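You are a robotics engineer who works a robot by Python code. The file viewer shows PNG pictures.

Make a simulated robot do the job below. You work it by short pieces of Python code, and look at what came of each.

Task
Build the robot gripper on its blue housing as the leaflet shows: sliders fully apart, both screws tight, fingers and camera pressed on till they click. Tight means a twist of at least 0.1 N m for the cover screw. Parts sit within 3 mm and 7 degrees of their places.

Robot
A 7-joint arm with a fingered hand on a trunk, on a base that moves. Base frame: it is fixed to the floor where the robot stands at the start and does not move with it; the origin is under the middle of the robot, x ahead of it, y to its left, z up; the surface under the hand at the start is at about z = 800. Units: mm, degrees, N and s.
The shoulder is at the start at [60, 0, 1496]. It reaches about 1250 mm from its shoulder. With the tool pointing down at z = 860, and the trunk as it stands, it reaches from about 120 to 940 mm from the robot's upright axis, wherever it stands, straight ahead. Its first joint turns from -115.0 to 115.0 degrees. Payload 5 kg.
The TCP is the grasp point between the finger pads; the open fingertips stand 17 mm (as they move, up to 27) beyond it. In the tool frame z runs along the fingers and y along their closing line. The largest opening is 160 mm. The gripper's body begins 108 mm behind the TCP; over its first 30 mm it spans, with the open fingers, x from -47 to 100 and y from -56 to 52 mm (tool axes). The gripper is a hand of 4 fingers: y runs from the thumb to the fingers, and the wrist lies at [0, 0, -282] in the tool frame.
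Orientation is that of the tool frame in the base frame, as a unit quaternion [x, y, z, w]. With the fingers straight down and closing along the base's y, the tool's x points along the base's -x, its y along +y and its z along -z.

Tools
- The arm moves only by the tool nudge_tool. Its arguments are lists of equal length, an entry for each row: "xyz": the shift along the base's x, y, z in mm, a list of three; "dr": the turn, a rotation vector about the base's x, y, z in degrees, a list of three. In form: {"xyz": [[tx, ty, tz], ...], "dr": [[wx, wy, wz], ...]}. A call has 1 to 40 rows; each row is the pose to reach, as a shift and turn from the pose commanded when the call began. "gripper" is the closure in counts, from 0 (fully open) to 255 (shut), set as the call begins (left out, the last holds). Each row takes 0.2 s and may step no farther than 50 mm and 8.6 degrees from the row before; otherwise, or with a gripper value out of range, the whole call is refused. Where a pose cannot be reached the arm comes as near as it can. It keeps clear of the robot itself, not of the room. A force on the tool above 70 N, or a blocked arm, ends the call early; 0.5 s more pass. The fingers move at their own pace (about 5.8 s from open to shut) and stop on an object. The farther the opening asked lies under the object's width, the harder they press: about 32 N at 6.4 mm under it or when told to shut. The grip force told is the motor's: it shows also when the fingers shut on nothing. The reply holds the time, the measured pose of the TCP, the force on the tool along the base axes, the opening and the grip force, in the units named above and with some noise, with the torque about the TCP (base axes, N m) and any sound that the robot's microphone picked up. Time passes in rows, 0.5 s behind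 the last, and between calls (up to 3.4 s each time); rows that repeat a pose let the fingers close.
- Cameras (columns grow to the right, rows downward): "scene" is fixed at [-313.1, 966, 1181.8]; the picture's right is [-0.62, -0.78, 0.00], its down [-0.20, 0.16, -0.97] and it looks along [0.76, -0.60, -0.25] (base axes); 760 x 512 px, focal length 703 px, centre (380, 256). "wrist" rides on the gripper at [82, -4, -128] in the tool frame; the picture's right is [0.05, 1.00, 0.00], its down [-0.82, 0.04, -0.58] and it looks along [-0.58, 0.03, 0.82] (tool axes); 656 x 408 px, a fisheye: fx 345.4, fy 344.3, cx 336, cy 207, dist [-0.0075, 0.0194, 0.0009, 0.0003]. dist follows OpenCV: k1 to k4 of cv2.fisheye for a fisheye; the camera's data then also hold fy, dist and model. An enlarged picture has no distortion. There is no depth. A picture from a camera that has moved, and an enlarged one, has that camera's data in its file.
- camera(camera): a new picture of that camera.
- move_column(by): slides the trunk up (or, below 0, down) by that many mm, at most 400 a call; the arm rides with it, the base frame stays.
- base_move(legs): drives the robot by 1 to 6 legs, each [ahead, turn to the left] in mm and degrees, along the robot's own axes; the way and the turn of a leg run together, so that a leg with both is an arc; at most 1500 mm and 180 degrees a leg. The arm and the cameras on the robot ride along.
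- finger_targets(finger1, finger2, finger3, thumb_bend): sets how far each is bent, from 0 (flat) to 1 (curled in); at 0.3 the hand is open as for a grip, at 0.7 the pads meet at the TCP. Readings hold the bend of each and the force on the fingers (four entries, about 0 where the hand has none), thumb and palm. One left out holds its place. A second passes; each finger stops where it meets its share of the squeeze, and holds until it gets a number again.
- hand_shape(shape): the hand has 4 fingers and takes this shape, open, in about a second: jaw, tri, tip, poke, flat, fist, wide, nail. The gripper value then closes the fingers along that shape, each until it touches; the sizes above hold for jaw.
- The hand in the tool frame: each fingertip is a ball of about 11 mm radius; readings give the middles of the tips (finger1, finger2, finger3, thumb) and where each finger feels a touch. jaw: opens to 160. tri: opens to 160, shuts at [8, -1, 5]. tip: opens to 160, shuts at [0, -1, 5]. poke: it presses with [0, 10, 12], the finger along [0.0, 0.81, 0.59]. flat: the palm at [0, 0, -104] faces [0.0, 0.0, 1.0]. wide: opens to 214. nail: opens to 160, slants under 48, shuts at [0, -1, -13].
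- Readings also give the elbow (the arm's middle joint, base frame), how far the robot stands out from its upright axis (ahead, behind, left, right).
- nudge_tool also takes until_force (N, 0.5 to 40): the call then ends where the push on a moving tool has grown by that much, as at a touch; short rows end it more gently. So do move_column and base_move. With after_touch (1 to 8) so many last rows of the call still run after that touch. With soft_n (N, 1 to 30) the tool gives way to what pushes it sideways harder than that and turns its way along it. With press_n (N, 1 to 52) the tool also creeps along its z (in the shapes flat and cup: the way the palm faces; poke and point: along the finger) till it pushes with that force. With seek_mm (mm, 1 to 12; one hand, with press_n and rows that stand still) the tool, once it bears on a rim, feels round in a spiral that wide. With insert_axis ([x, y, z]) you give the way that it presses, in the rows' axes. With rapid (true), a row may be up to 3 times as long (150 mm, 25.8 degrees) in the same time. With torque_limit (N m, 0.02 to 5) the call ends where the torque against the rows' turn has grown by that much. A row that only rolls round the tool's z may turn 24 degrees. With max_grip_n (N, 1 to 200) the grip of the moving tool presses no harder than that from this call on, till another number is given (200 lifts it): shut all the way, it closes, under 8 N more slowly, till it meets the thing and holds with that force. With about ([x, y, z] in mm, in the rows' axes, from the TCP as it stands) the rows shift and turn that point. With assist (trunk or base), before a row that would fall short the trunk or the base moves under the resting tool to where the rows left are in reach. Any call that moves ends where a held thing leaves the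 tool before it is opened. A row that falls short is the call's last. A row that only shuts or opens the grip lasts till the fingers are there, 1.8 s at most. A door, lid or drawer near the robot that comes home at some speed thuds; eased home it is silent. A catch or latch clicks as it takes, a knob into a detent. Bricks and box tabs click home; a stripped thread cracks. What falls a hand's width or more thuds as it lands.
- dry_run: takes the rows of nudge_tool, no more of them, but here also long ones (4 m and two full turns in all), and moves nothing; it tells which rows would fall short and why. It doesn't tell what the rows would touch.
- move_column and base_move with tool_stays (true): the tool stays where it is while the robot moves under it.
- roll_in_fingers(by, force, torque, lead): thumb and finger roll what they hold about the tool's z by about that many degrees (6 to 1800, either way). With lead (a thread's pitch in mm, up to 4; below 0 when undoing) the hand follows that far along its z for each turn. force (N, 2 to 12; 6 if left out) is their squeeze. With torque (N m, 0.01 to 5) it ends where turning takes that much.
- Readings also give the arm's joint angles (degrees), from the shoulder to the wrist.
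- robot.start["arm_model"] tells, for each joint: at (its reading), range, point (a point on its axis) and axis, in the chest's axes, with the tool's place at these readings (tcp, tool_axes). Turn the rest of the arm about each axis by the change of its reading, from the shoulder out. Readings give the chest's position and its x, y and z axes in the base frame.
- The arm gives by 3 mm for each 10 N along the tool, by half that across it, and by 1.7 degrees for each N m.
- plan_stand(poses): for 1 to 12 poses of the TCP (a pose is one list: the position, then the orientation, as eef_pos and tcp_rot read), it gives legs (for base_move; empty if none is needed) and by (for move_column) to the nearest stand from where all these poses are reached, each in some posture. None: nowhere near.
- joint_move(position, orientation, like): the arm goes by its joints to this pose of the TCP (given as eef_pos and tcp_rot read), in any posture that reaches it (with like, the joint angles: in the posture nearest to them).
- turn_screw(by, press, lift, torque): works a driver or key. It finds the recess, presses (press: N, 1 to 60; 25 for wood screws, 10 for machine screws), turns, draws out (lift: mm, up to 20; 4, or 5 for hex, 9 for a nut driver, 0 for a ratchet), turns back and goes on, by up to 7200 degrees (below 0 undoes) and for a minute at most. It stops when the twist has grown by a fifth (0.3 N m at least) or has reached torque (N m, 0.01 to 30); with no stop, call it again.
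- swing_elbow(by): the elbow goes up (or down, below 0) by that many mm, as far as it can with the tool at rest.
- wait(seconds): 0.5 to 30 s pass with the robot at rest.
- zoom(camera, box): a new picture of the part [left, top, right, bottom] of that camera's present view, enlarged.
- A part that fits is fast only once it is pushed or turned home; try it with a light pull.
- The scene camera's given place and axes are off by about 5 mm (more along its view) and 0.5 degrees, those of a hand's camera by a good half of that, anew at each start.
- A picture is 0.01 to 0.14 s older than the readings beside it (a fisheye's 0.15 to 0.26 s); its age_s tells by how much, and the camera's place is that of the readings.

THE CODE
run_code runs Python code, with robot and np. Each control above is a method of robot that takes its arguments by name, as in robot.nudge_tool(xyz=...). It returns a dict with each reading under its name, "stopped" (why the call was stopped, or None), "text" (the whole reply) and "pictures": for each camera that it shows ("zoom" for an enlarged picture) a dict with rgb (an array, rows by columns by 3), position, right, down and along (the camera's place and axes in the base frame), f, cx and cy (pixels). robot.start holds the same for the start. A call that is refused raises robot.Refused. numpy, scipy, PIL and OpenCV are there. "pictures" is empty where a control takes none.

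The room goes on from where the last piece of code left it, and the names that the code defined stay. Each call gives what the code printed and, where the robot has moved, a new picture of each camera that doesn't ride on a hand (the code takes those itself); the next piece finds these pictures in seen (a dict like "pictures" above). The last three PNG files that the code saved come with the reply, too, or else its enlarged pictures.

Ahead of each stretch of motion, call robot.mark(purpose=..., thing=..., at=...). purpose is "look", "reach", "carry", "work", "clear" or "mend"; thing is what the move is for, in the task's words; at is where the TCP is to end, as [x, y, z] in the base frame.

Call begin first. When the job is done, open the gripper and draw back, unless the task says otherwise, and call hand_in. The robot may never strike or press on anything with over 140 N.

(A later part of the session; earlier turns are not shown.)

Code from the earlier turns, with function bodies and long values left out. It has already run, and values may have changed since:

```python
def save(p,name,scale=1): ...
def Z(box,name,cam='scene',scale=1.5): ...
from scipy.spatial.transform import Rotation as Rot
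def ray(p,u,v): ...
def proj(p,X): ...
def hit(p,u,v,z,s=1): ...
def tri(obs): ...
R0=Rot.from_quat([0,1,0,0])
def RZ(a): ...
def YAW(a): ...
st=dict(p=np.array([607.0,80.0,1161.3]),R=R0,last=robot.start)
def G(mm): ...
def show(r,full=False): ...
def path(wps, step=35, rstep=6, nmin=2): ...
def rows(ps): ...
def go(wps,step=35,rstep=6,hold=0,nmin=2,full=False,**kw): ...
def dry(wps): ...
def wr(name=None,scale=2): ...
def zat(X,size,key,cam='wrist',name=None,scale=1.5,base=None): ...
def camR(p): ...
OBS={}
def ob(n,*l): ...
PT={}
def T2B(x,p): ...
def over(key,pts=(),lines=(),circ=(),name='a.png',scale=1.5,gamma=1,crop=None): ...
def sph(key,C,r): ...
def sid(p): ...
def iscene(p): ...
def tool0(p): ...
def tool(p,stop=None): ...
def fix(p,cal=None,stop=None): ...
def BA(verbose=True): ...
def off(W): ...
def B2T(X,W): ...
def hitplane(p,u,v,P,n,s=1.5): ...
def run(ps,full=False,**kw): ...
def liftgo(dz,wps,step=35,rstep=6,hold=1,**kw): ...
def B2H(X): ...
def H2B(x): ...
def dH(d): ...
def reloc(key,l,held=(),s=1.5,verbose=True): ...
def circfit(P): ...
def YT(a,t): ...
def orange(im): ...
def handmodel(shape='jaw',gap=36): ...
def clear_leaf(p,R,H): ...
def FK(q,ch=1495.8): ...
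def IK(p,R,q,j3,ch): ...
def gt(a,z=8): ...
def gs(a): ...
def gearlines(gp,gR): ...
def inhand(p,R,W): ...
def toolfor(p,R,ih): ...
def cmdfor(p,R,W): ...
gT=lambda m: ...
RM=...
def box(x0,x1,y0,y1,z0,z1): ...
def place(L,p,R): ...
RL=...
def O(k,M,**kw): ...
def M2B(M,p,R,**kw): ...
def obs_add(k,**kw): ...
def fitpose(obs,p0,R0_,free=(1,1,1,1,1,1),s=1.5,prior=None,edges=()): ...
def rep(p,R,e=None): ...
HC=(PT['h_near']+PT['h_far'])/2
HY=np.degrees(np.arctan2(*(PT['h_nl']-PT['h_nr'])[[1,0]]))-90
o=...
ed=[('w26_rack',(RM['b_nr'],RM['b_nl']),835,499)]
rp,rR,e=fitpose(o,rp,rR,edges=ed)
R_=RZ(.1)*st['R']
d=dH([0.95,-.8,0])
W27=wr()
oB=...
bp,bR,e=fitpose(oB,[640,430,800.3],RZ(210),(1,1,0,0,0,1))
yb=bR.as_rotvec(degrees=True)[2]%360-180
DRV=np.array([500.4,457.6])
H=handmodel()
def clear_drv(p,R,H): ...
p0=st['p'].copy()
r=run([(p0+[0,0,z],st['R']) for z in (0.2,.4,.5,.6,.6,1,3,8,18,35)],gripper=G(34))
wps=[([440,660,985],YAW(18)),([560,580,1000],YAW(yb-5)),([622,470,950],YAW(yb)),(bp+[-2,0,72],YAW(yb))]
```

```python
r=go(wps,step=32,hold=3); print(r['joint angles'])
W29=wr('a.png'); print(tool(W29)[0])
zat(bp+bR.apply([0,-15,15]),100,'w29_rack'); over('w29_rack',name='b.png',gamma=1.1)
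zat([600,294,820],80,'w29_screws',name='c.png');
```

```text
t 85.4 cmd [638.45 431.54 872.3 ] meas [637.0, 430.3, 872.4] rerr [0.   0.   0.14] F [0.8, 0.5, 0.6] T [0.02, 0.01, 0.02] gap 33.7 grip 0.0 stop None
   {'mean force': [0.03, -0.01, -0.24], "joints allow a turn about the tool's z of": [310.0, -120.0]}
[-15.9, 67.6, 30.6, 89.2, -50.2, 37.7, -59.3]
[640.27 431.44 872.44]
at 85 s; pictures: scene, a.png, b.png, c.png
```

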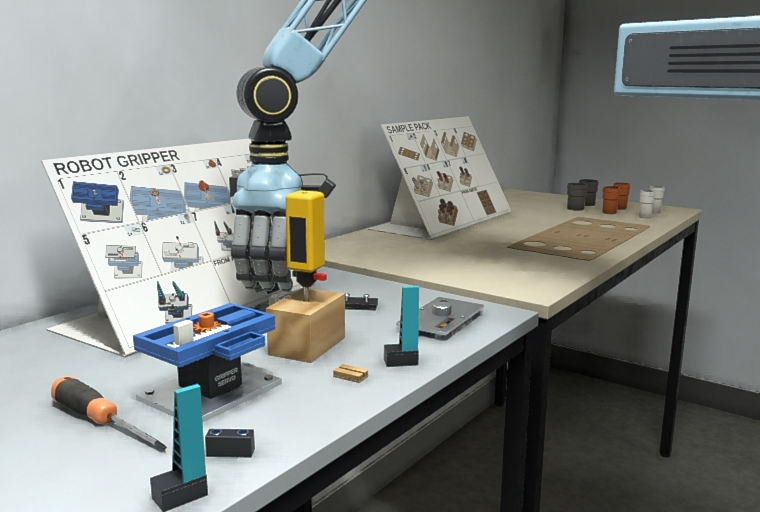

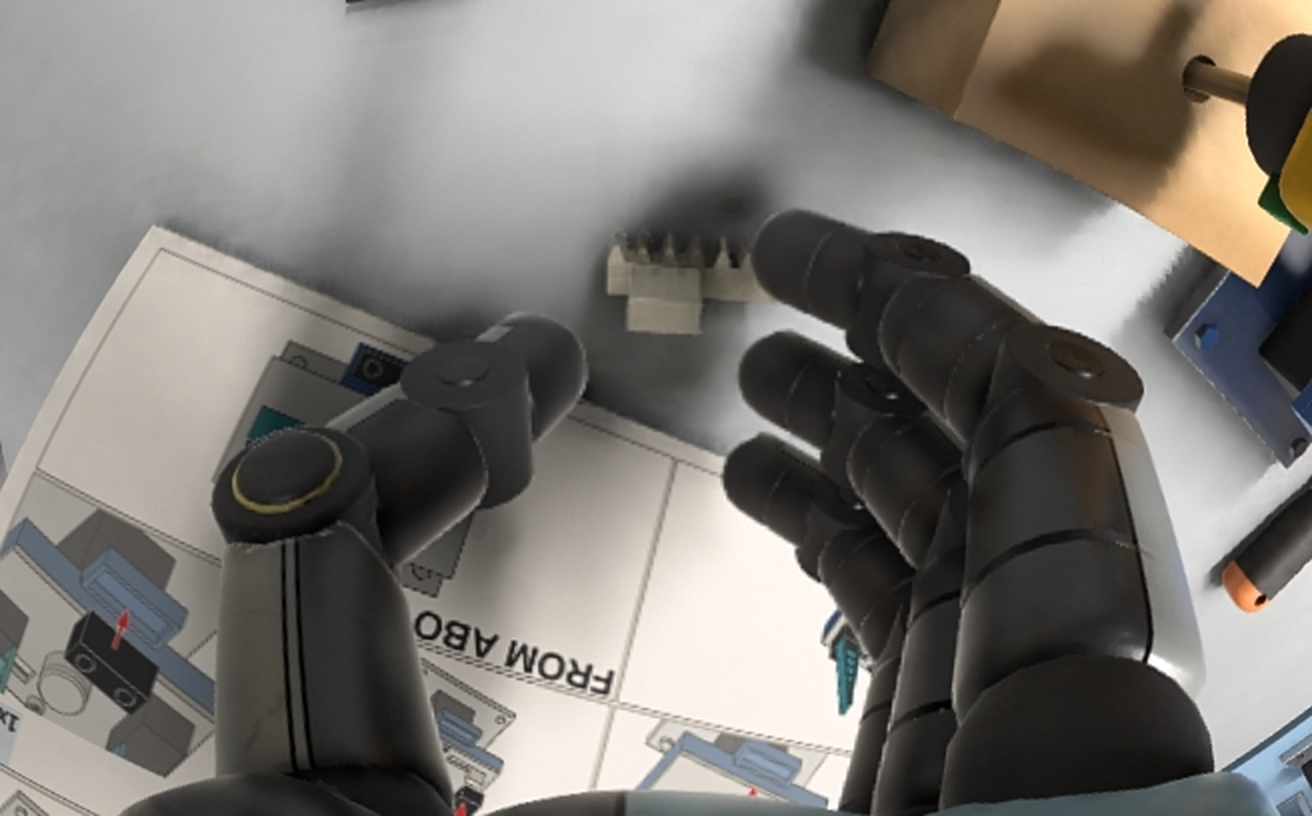

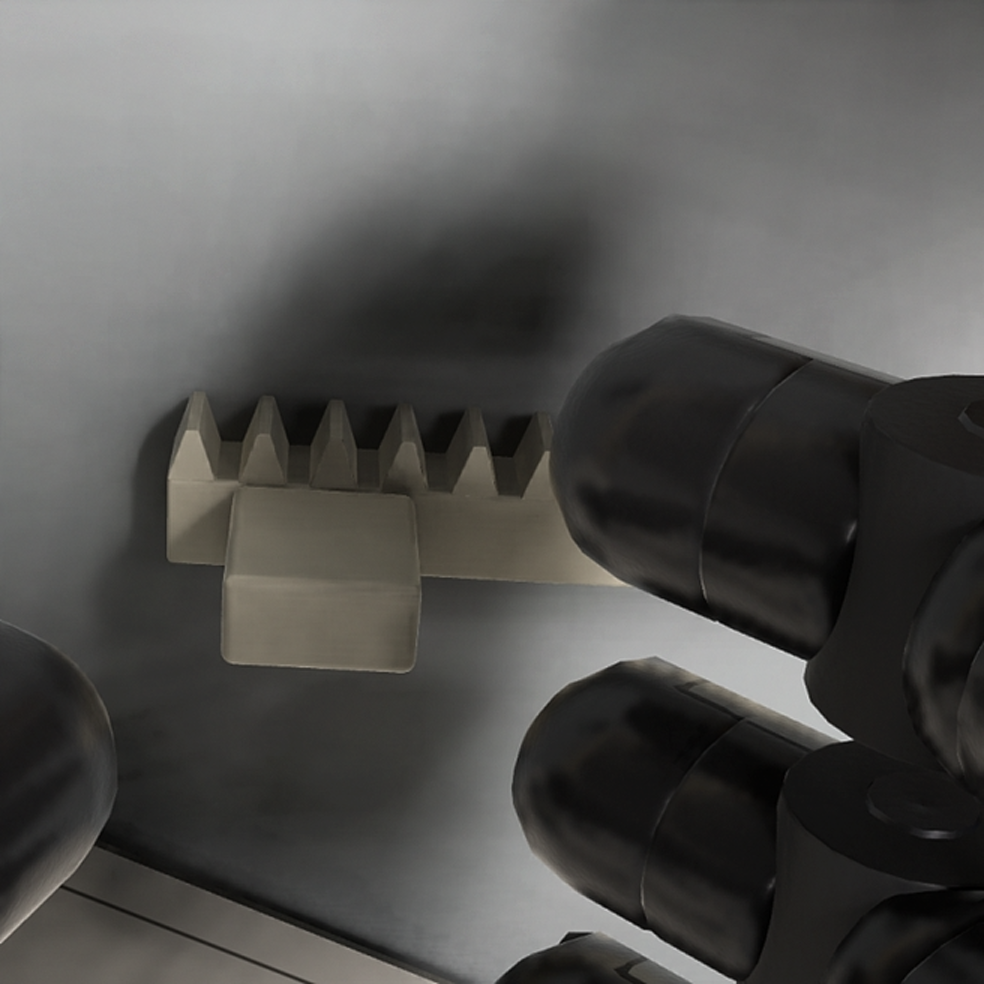

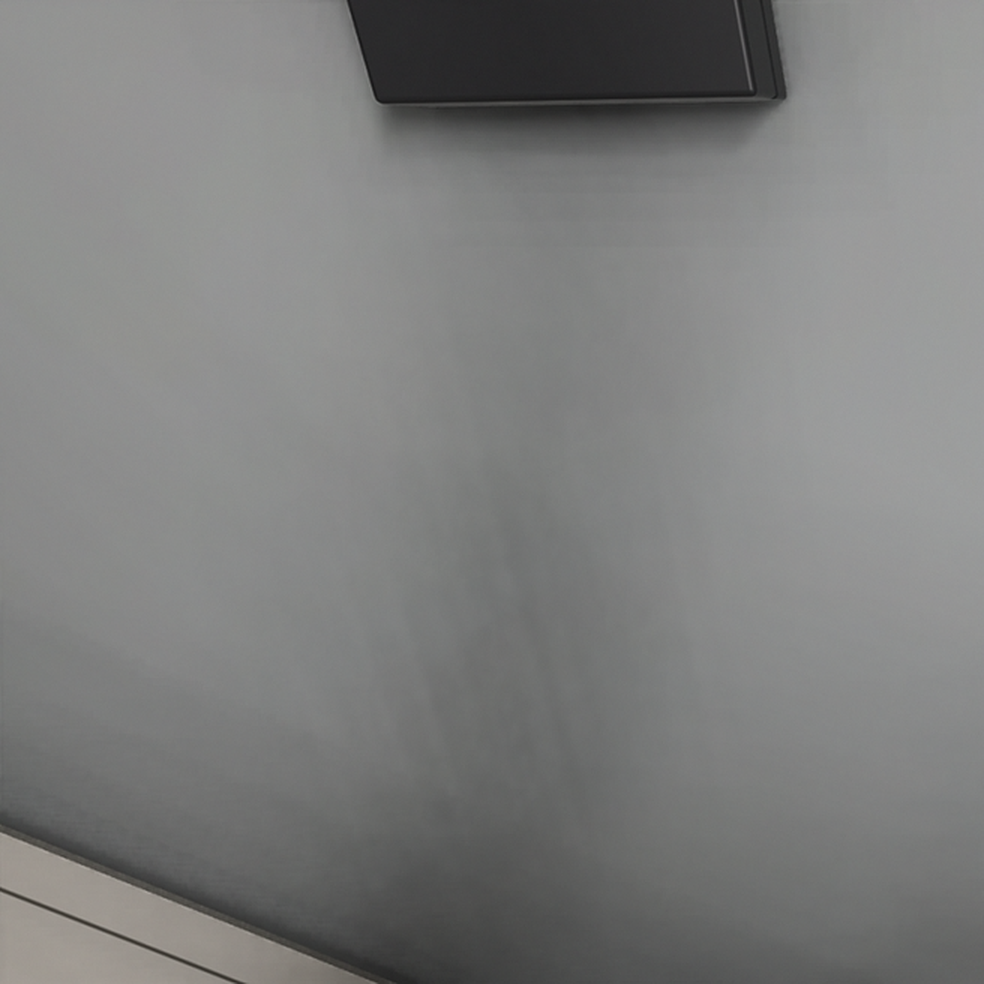

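```python
zat([505,460,880],100,'w29_drv'); over('w29_drv',name='c.png')
oB=O('w29_rack',RM,t10=(193,430),t9=(264,434),t8=(335,439),t7=(406,443),t6=(478,447),u10=(198,391),u9=(267,395),u8=(336,400),u7=(405,404),u6=(474,408),b_fl=(168,479),b_nl=(166,560),p_nl=(221,663),p_nr=(414,673))
bp,bR,e=fitpose(oB,bp,bR,(1,1,1,0,0,1),prior=[3,3,.7,1,1,1],edges=[('w29_rack',(RM['b_nr'],RM['b_nl']),620,586)]); yb=bR.as_rotvec(degrees=True)[2]%360-180; print(bp,yb,e)
def RX(a): return Rot.from_euler('x',a,degrees=True)
R=RZ(yb)*RX(4)*R0; pt=bp+[0,0,29.7]-R.apply([0,0,5])
r=go([cmdfor(pt,R,W29)],step=9,gripper=G(29),hold=1)
r=run([(st['p'].copy(),st['R'])]*2,gripper=255,max_grip_n=18); print(r['finger forces'],r['fingertips'])
W30=wr(); print(tool(W30)[0])
zat(bp+bR.apply([0,-15,15]),100,'w30_rack'); over('w30_rack',name='a.png',gamma=.7)
```

```text
[641.38 432.31 801.58] 40.8787313284823 [0.33 0.17 0.02 0.12 0.15 0.07 0.06 0.09 0.1  0.15 0.24 0.31 0.32 0.08 0.18]
t 86.9 cmd [639.79 432.15 836.12] meas [638.7, 432.7, 834.6] rerr [-0.31 -0.01  0.11] F [0.0, -0.3, -0.5] T [0.01, 0.0, 0.0] gap 28.5 grip 0.0 stop None
   {"joints allow a turn about the tool's z of": [310.0, -120.0]}
t 89.4 cmd [639.79 432.15 836.12] meas [639.5, 433.0, 837.3] rerr [-0.14  0.18  0.11] F [-0.7, 0.5, 1.7] T [0.08, 0.05, -0.02] gap 7.1 grip 17.9 stop None
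   {'mean force': [0.03, -0.13, 0.31], 'touch': [None, [0.0, 13.3, 6.0], None, [-0.6, -6.9, 4.1]], "joints allow a turn about the tool's z of": [310.0, -120.0]}
[0.0, 10.5, 0.1, 0.0, 10.5, 0.1] [[29.8, -0.5, 2.5], [-0.3, 22.4, 6.6], [-29.5, -1.8, 2.9], [-0.1, -16.0, 2.4]]
[640.7  433.08 836.12]
at 89 s; pictures: scene, c.png, a.png
```

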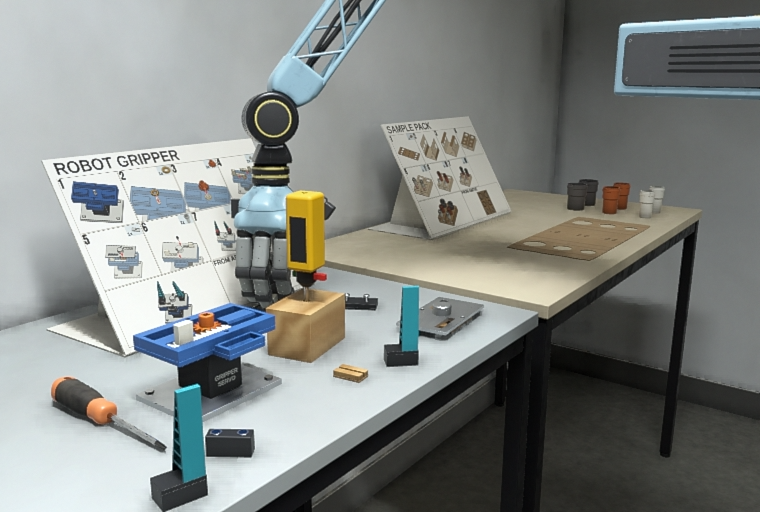

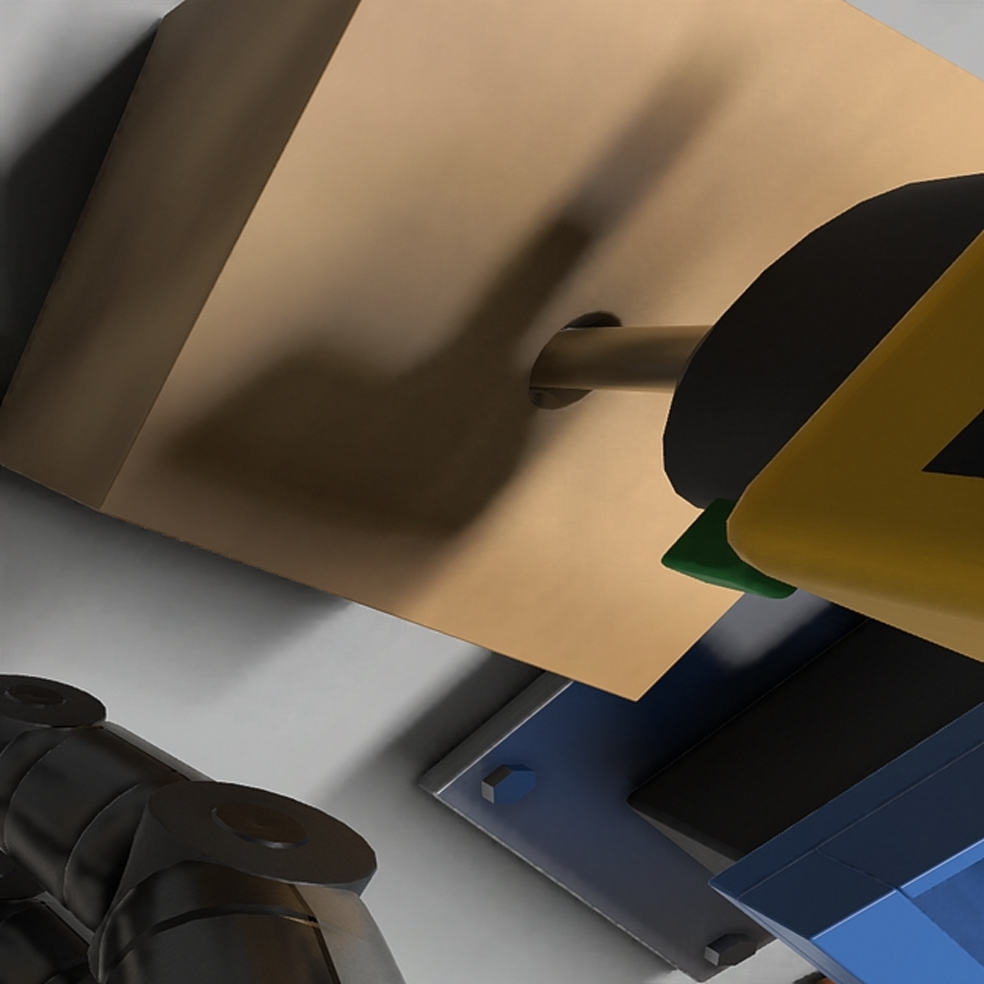

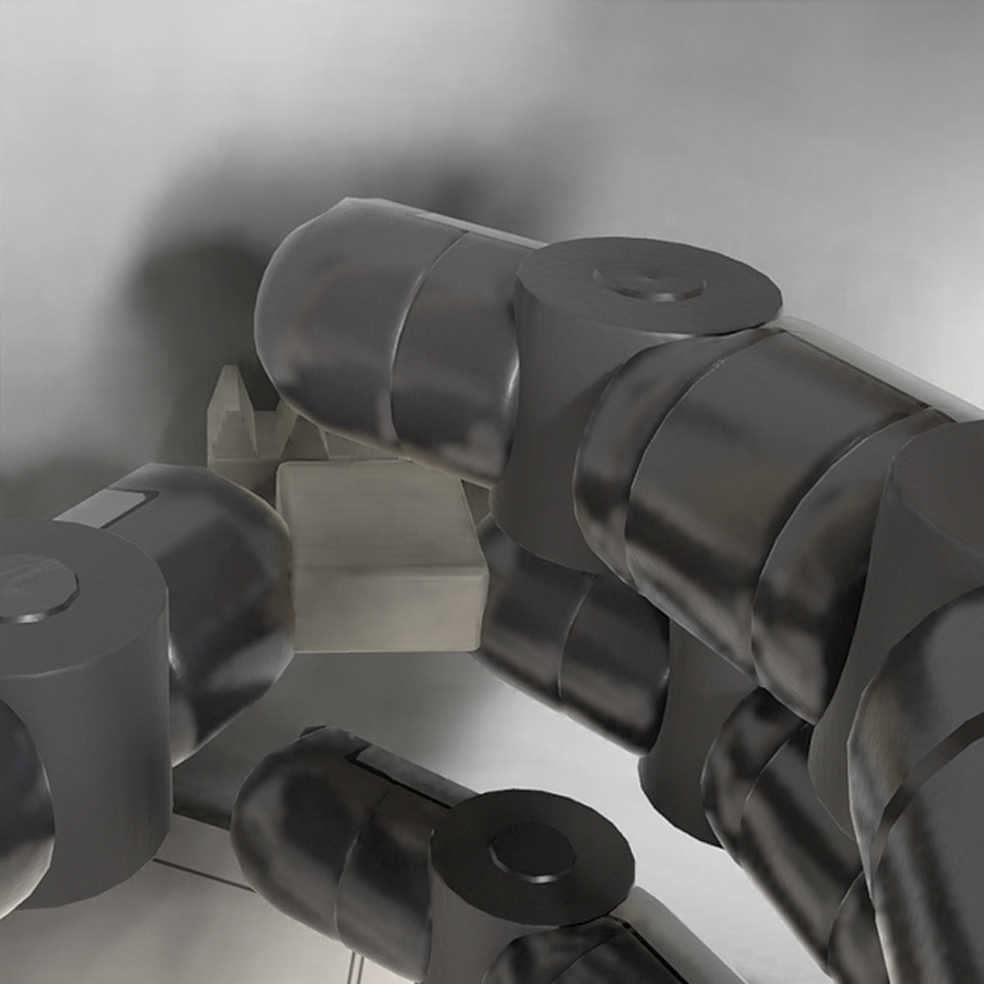

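```python
ih0=(np.array([0,1.2,34.5]),R0.inv()*RX(-5)*RZ(180))
pt,Rt=toolfor(H2B([23.2,-51.5,14]),RZ(HY+180),ih0); print(pt,clear_drv(pt-[0,0,27],Rt,H),clear_drv(pt,Rt,H))
wps=[([636,445,915],st['R']),([600,530,960],RZ(36)*RX(4)*R0),([540,595,970],RZ(24)*RX(4)*R0),(pt+[5,5,22],Rt),(pt+[-2,0,-.5],Rt)]
c=min(clear_drv(p,R,H)[0] for p,R in path(wps,10)); print(c)
assert c>8
robot.mark(purpose='carry',thing='far slider',at=[float(x) for x in pt-[0,0,27]])
r=liftgo([3,10],wps,step=28,hold=4); print(r['finger forces'],r['fingertips'])
W31=wr('c.png'); print(tool(W31)[0])
zat(H2B([-5,-40,10]),125,'w31_rack'); over('w31_rack',name='a.png',gamma=.8)
zat(H2B([23,-25,15]),130,'s31_rack',cam='scene'); over('s31_rack',name='b.png',gamma=.9)
```

```text
[483.68 586.68 937.63] (np.float64(14.2), np.float64(37.9)) (np.float64(14.2), np.float64(58.5))
14.8
t 93.7 cmd [481.68 586.68 937.13] meas [481.3, 587.0, 937.0] rerr [-0.16  0.13  0.01] F [0.7, 0.5, -1.0] T [-0.01, 0.01, 0.0] gap 5.1 grip 18.2 stop None
   {'mean force': [0.01, -0.04, -0.09], 'touch': [None, [-0.6, 14.5, 6.3], None, [-1.0, -5.9, 3.9]], "joints allow a turn about the tool's z of": [270.0, -170.0]}
[0.1, 12.0, 0.0, 0.0, 12.0, 0.0] [[30.2, -0.6, 2.5], [-0.3, 22.4, 6.6], [-29.9, -3.5, 3.1], [-0.1, -16.0, 2.4]]
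[483.4  586.7  938.13]
at 94 s; pictures: scene, c.png, a.png, b.png
```

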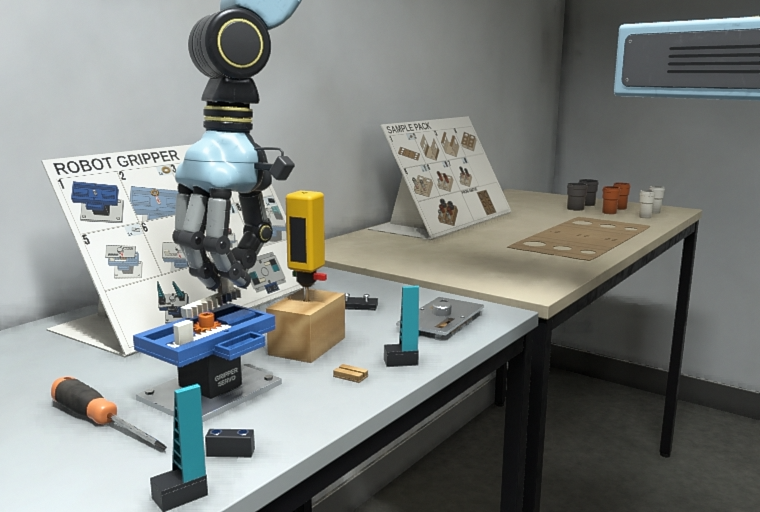

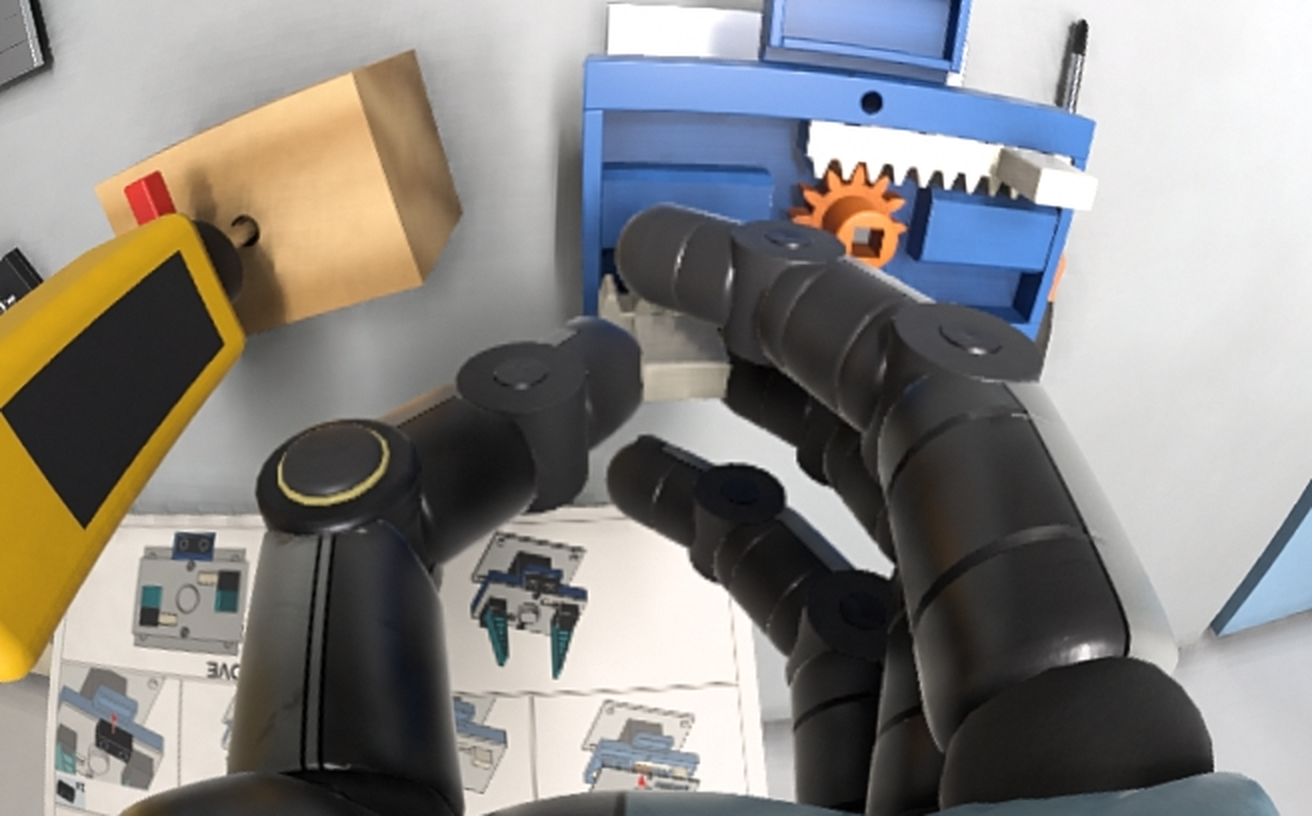

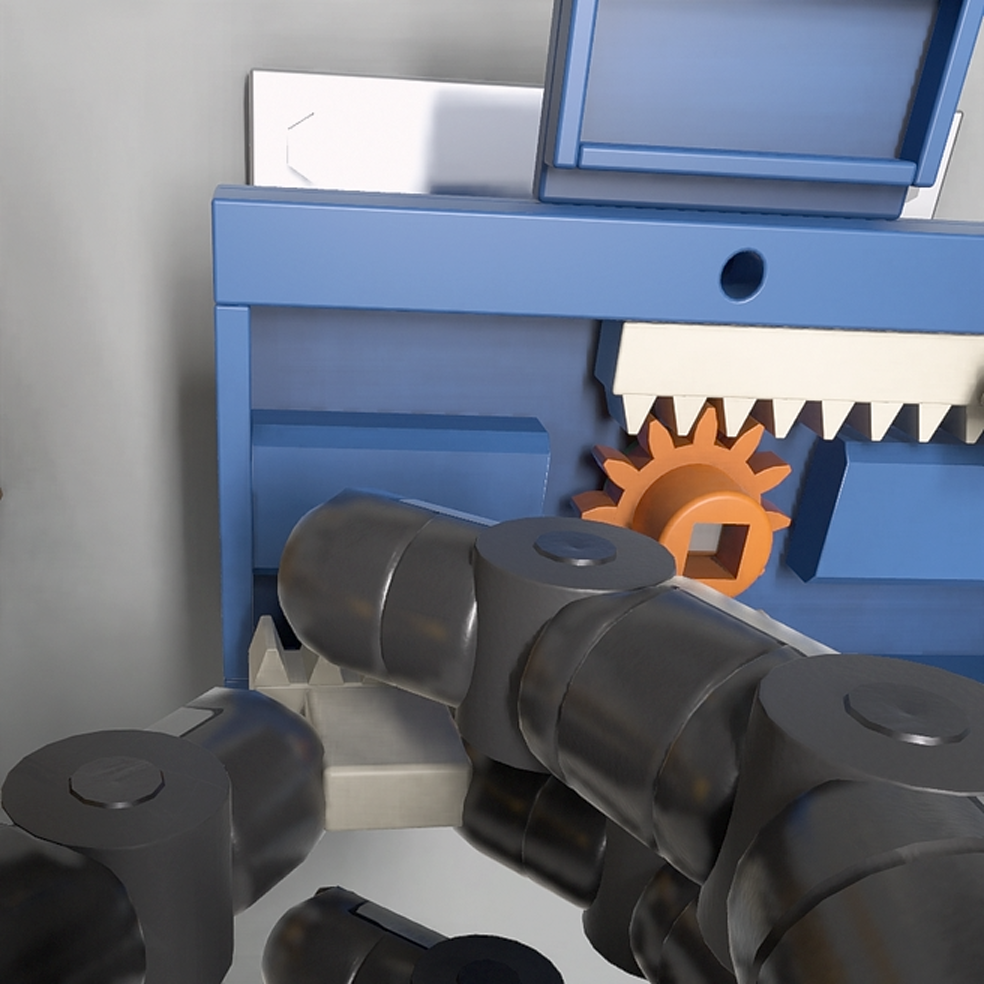

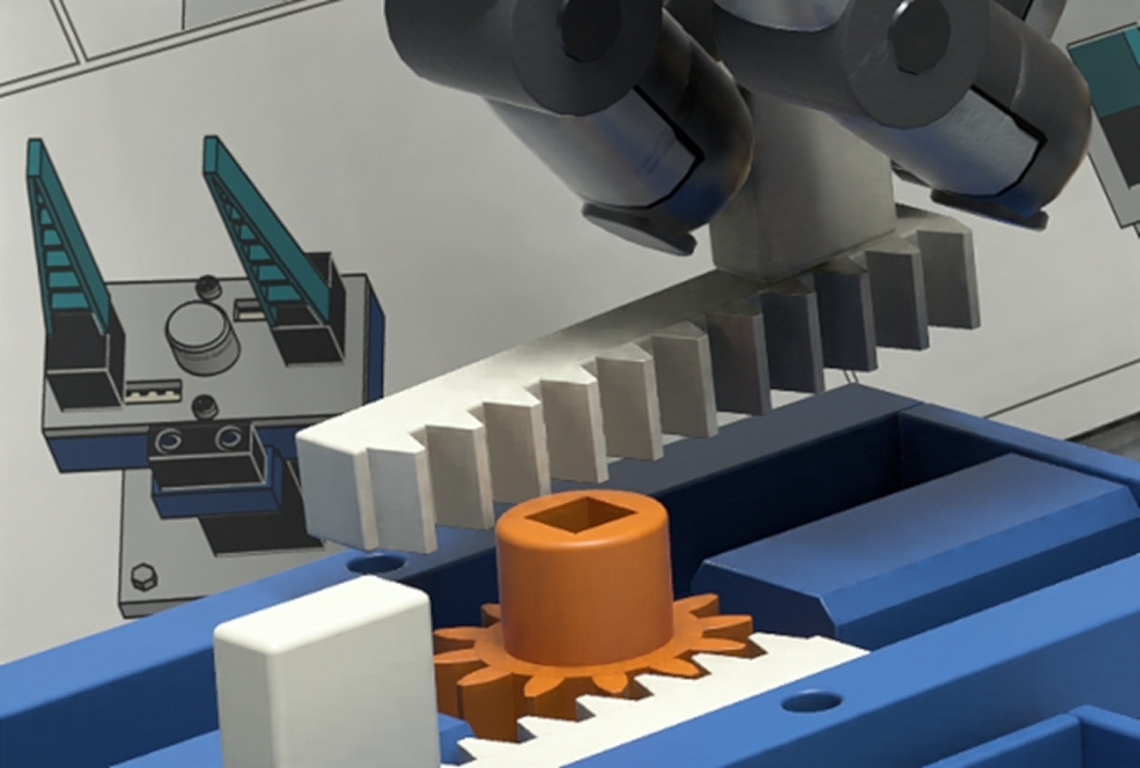

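```python
zat(T2B([0,-4,18],W31),50,'w31_post'); over('w31_post',name='a.png',gamma=.7)
zat(H2B([-10,30,5]),110,'w31_L'); over('w31_L',name='b.png',gamma=1.0)
zat([500,457,920],130,'w31_drv'); over('w31_drv',name='c.png',gamma=1.0)
```

```text
at 94 s; pictures: a.png, b.png, c.png
```

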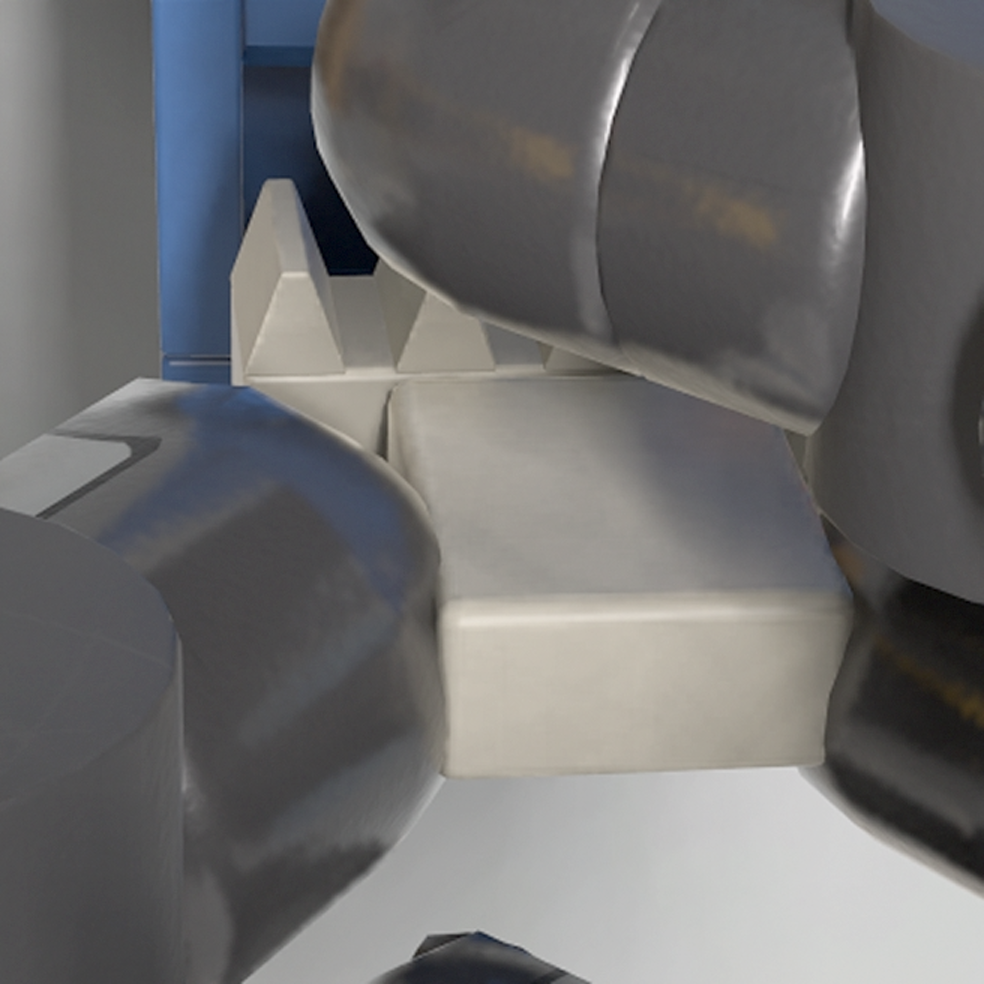

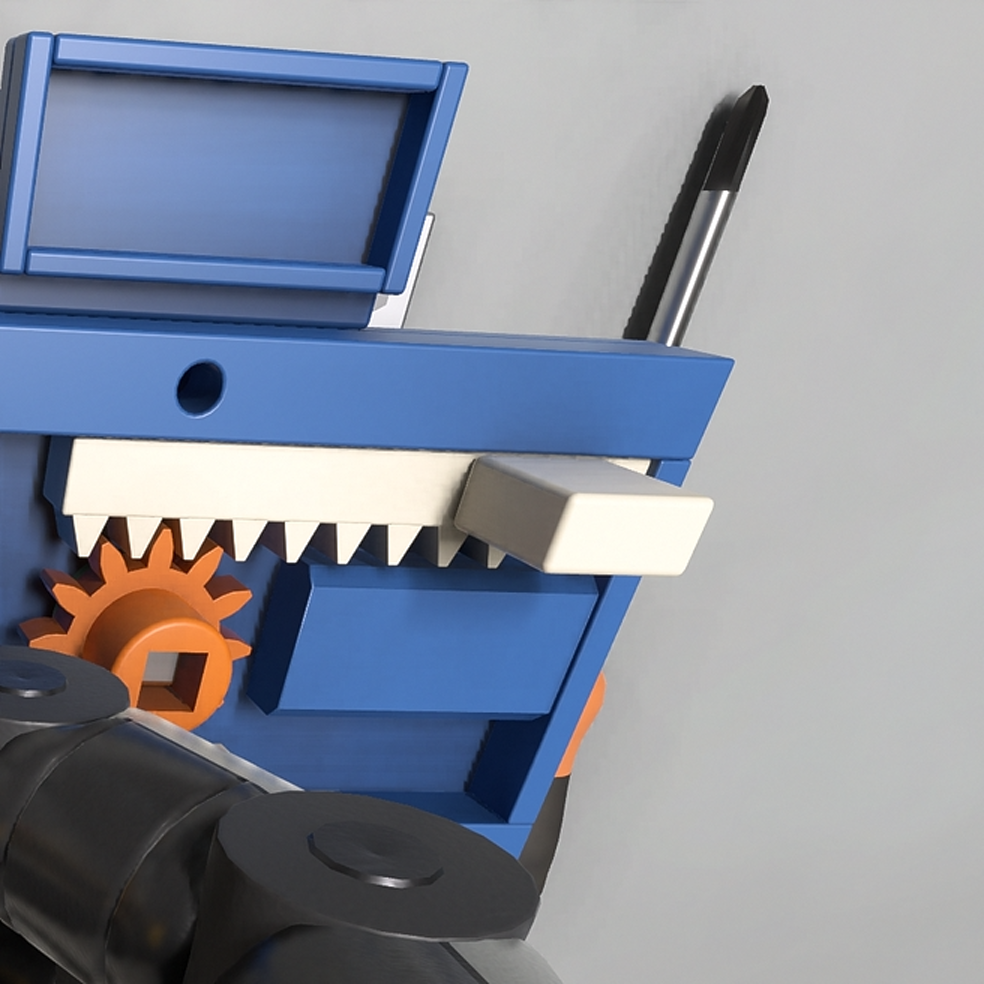

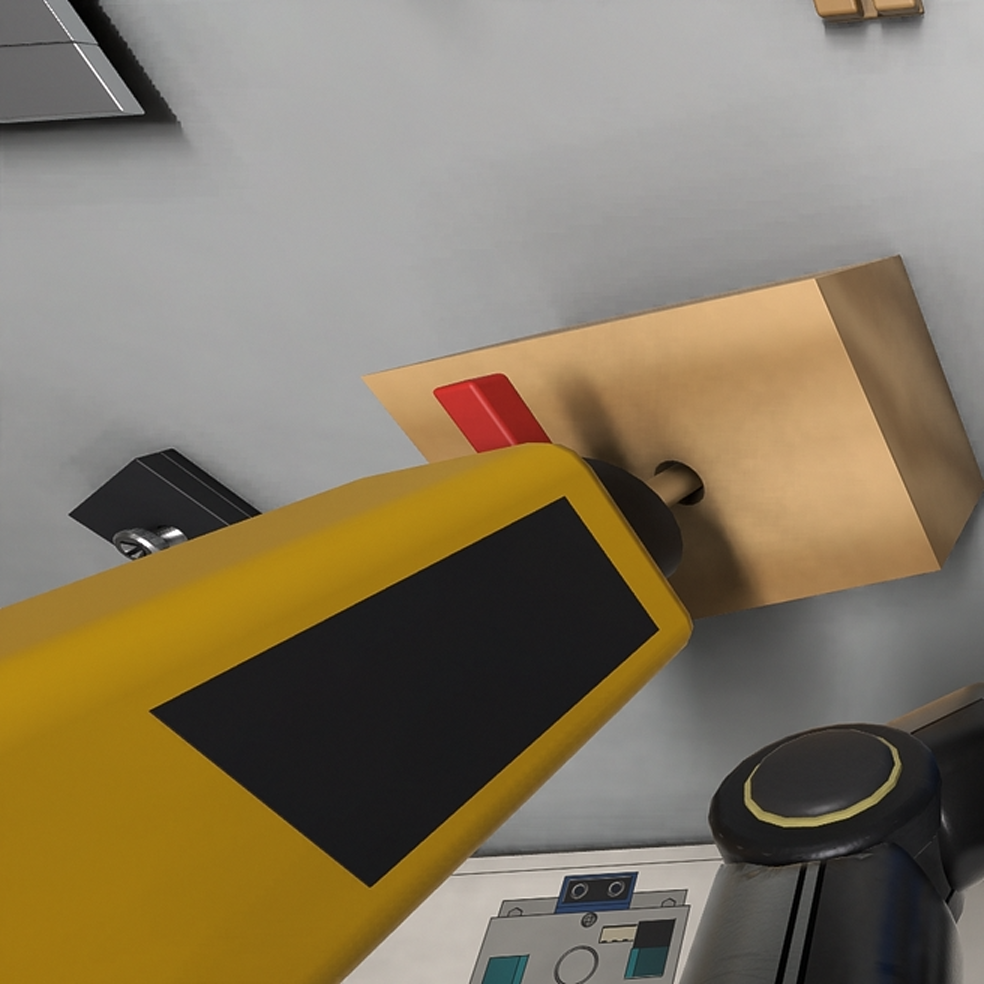

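```python
obs_add('w31_rack',h_near=(743,275),h_nr=(211,199),blkR_n=(549,453),blkR_c=(549,433))
obs_add('w31_L',h_near=(201,388),h_nl=(736,360),pk_nl=(469,63),pk_nr=(27,32),blkL_n=(312,587),blkL_f=(276,710))
obs_add('w31_drv',bl_tl=(816,279),bl_tr=(360,376),bl_tfl=(940,569),bl_bl=(900,255),bl_hole=(679,483),screw1=(131,546))
ob('bl_hole',('pD',552,662,1.5),('pW2',538,685,2),('w29_drv',575,360,1.5)); obs_add('w29_drv',bl_tfl=(637,701),bl_tfr=(101,511),h_fr=(816,951)); ob('bl_tfr',('pW2',232,985,2)); obs_add('s25_rack',h_fr=(936,102))
OBS.pop('h_fr')
BA(['h_near','bl_hole','screw1','bl_tfr','bl_tr'])
def upd():
    global HC,HY
    HC=(PT['h_near']+PT['h_far'])/2; HY=np.degrees(np.arctan2(*(PT['h_nl']-PT['h_nr'])[[1,0]]))-90; print(HC,HY)
upd()
a,b,e=fitpose(O('w31_L',RM,t0=(85,556),t1=(137,558),t2=(188,560),t3=(240,561),t5=(343,564),t7=(443,567),t8=(493,568),b_fr=(62,514)),H2B([-23.2,51.5,-12.9]),RZ(HY),(1,1,0,0,0,1)); rep(a,b,e)
k='w31_rack'; a,b,e=fitpose([(k,gt(180),709,405),(k,gt(210),653,421),(k,gt(240),608,463),(k,gt(270),583,515),(k,gt(150),761,426),(k,gt(120),790,470),(k,gt(90),789,522)],H2B([0,0,-8.8]),RZ(HY),(1,1,0,0,0,1)); rep(a,b,e)
RM['c_fl']=[4.85,17.33,0.1]
wB=O('w31_post',RM,t10=(294,273),u10=(279,180),c_fl=(231,276))
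o=wB+O('s31_rack',RM,t0=(421,449),u0=(431,552),t1=(480,428),u1=(488,528),t4=(649,359),u4=(658,459),u5=(713,436),u6=(767,414),u7=(820,392),u8=(872,370),u9=(924,349),u10=(976,328),t10=(968,230),b_nr=(296,434),b_fr=(353,454),c_fr=(363,550))
ed=[('w31_post',([-4.7,-9,35.3],[-4.7,9,35.3]),460,777),('w31_post',([-4.7,-9,35.3],[-4.7,9,35.3]),810,767)]
bp,bR,e=fitpose(o,H2B([23.2,-51.5,14]),RZ(HY+180)); rep(bp,RZ(180)*bR,e)
bp2,bR2,e=fitpose(o,bp,bR,edges=ed); rep(bp2,RZ(180)*bR2,e)
over('w31_post',name='a.png',lines=place(RL,bp,bR)); over('s31_rack',name='b.png',lines=place(RL,bp,bR))
```

```text
cost 78.6 {'scene': array([ 0.31, -2.22, -6.66, -0.01, -0.29, -0.07]), 'wrist': array([ 1.49,  0.12, -1.18,  0.09,  0.11, -0.28])} sd [1.49 1.63 1.33 0.09 0.09 0.1  0.42 0.44 0.7  0.1  0.07 0.07]
 stop [ 333.1  643.7 1053.1] [ 0.89 -0.65  0.41 -0.05 -0.04  0.3 ]
 stop [ 581.1  374.2 1000.3] [-0.56 -0.37 -0.14 -0.02 -0.01  0.07]
h_near [412.32 625.42 889.69] [('pSh', 0.22), ('w1_hous', 0.12), ('w6_P', 0.03), ('s6_shaft', 0.11), ('w16_h', 0.11), ('w24_rack', 0.01), ('s24_rack', 0.17), ('w19_h', 0.24), ('w19_gear', 0.06), ('w25_rack', 0.13), ('s25_rack', 0.22), ('w31_rack', 0.12), ('w31_L', 0.14)]
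bl_hole [500.49 457.6  870.55] [('w31_drv', 0.1), ('pD', 0.21), ('pW2', 0.19), ('w29_drv', 0.03)]
screw1 [589.2  282.01 822.27] [('pS', 0.78), ('pW', 0.27), ('w1_cover', 0.4), ('w31_drv', 0.26)]
bl_tfr [555.54 428.86 869.39] [('w29_drv', 0.01), ('pW2', 0.04)]
bl_tr [494.18 395.11 870.47] [('pW2', 0.19), ('pD', 0.34), ('w1_wash', 0.13), ('w31_drv', 0.09)]
[446.74 634.71 889.67] 15.144816750392181
[-23.61  51.86 -12.9 ] [0.01 0.   0.  ] [0.12 0.02 0.16 0.11 0.   0.05 0.06 0.16]
[-0.01 -0.19 -8.8 ] [-0.47  0.    0.  ] [0.53 0.05 0.42 0.19 0.12 0.28 0.06]
[ 22.09 -52.54  13.57] [-0.32  2.03  3.63] [0.36 0.47 0.8  0.13 0.09 0.25 0.13 0.07 0.1  0.14 0.16 0.24 0.36 0.38 0.34 0.39 0.36 0.15 0.17]
[ 22.11 -52.57  13.41] [-0.33  1.22  3.58] [ 0.47  0.47  0.76  0.18  0.04  0.35  0.14  0.11  0.12  0.15  0.18  0.25  0.37  0.39  0.35  0.29  0.35  0.16  0.23 -0.11 -0.22]
at 94 s; pictures: a.png, b.png
```

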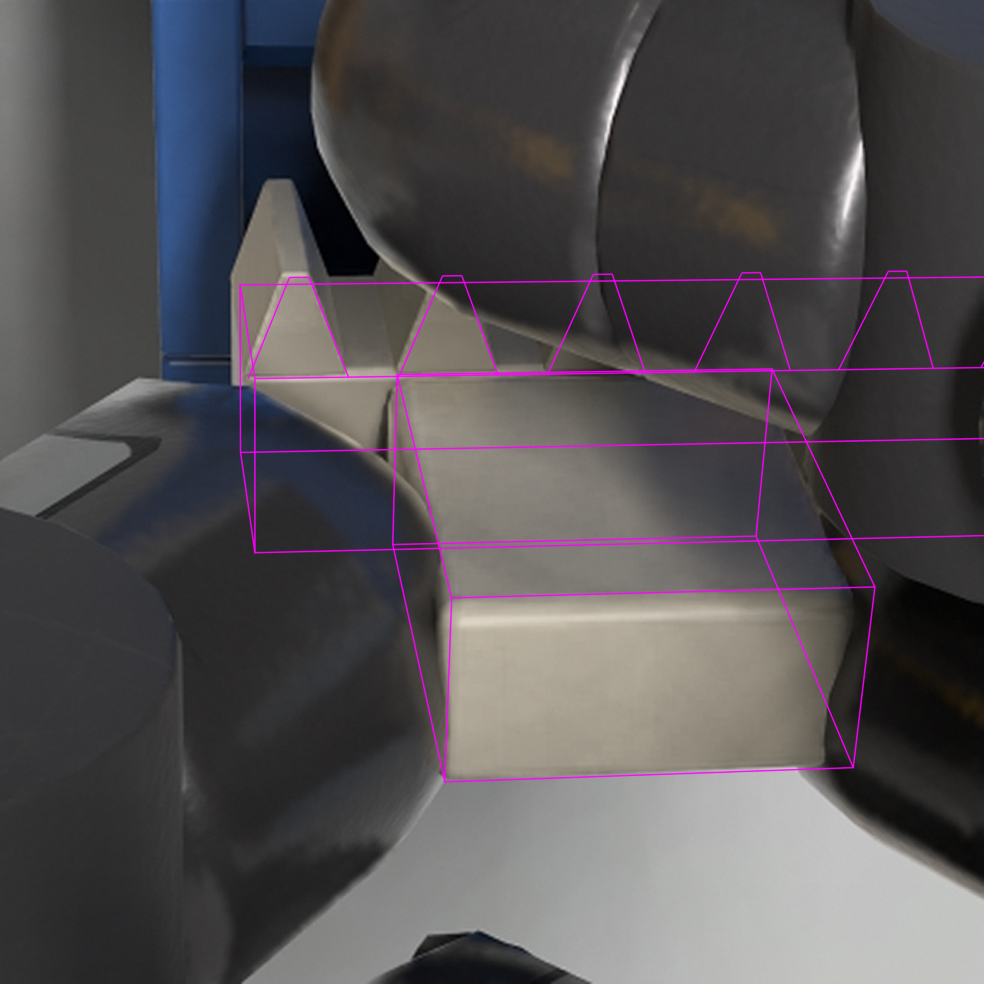

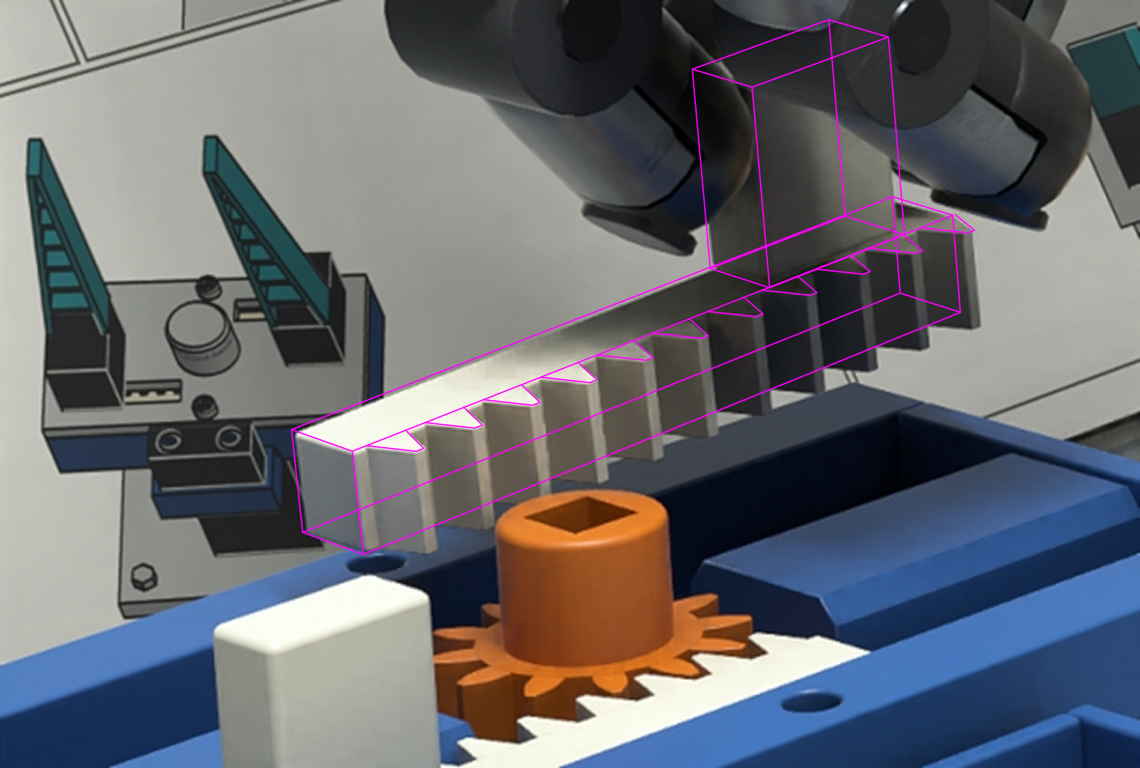

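```python
ih=inhand(bp2,bR2,W31)
pt,Rt=toolfor(H2B([23.2,-51.6,2]),RZ(HY+180),ih); print(clear_drv(pt,Rt,H))
r=go([cmdfor(pt,Rt,W31)],step=4,rstep=1.2,hold=3)
W32=wr(); print(tool(W32)[0])
zat(H2B([-5,-40,5]),125,'w32_rack'); over('w32_rack',name='a.png',gamma=.8)
zat(T2B([0,-4,18],W32),50,'w32_post'); over('w32_post',name='b.png',gamma=.7)
zat(H2B([23,-25,8]),130,'s32_rack',cam='scene'); over('s32_rack',name='c.png',gamma=.9)
```

```text
(np.float64(9.9), np.float64(46.9))
t 95.3 cmd [483.75 586.04 925.44] meas [483.4, 586.9, 925.9] rerr [-0.08 -0.07  0.19] F [-0.1, -0.2, 0.2] T [0.0, 0.0, 0.0] gap 3.6 grip 18.6 stop None
   {'mean force': [-0.11, 0.0, 0.19], 'touch': [None, [0.3, 13.8, 5.6], None, [-0.3, -7.5, 5.0]], "joints allow a turn about the tool's z of": [270.0, -160.0]}
[486.37 587.66 925.11]
at 95 s; pictures: scene, a.png, b.png, c.png
```

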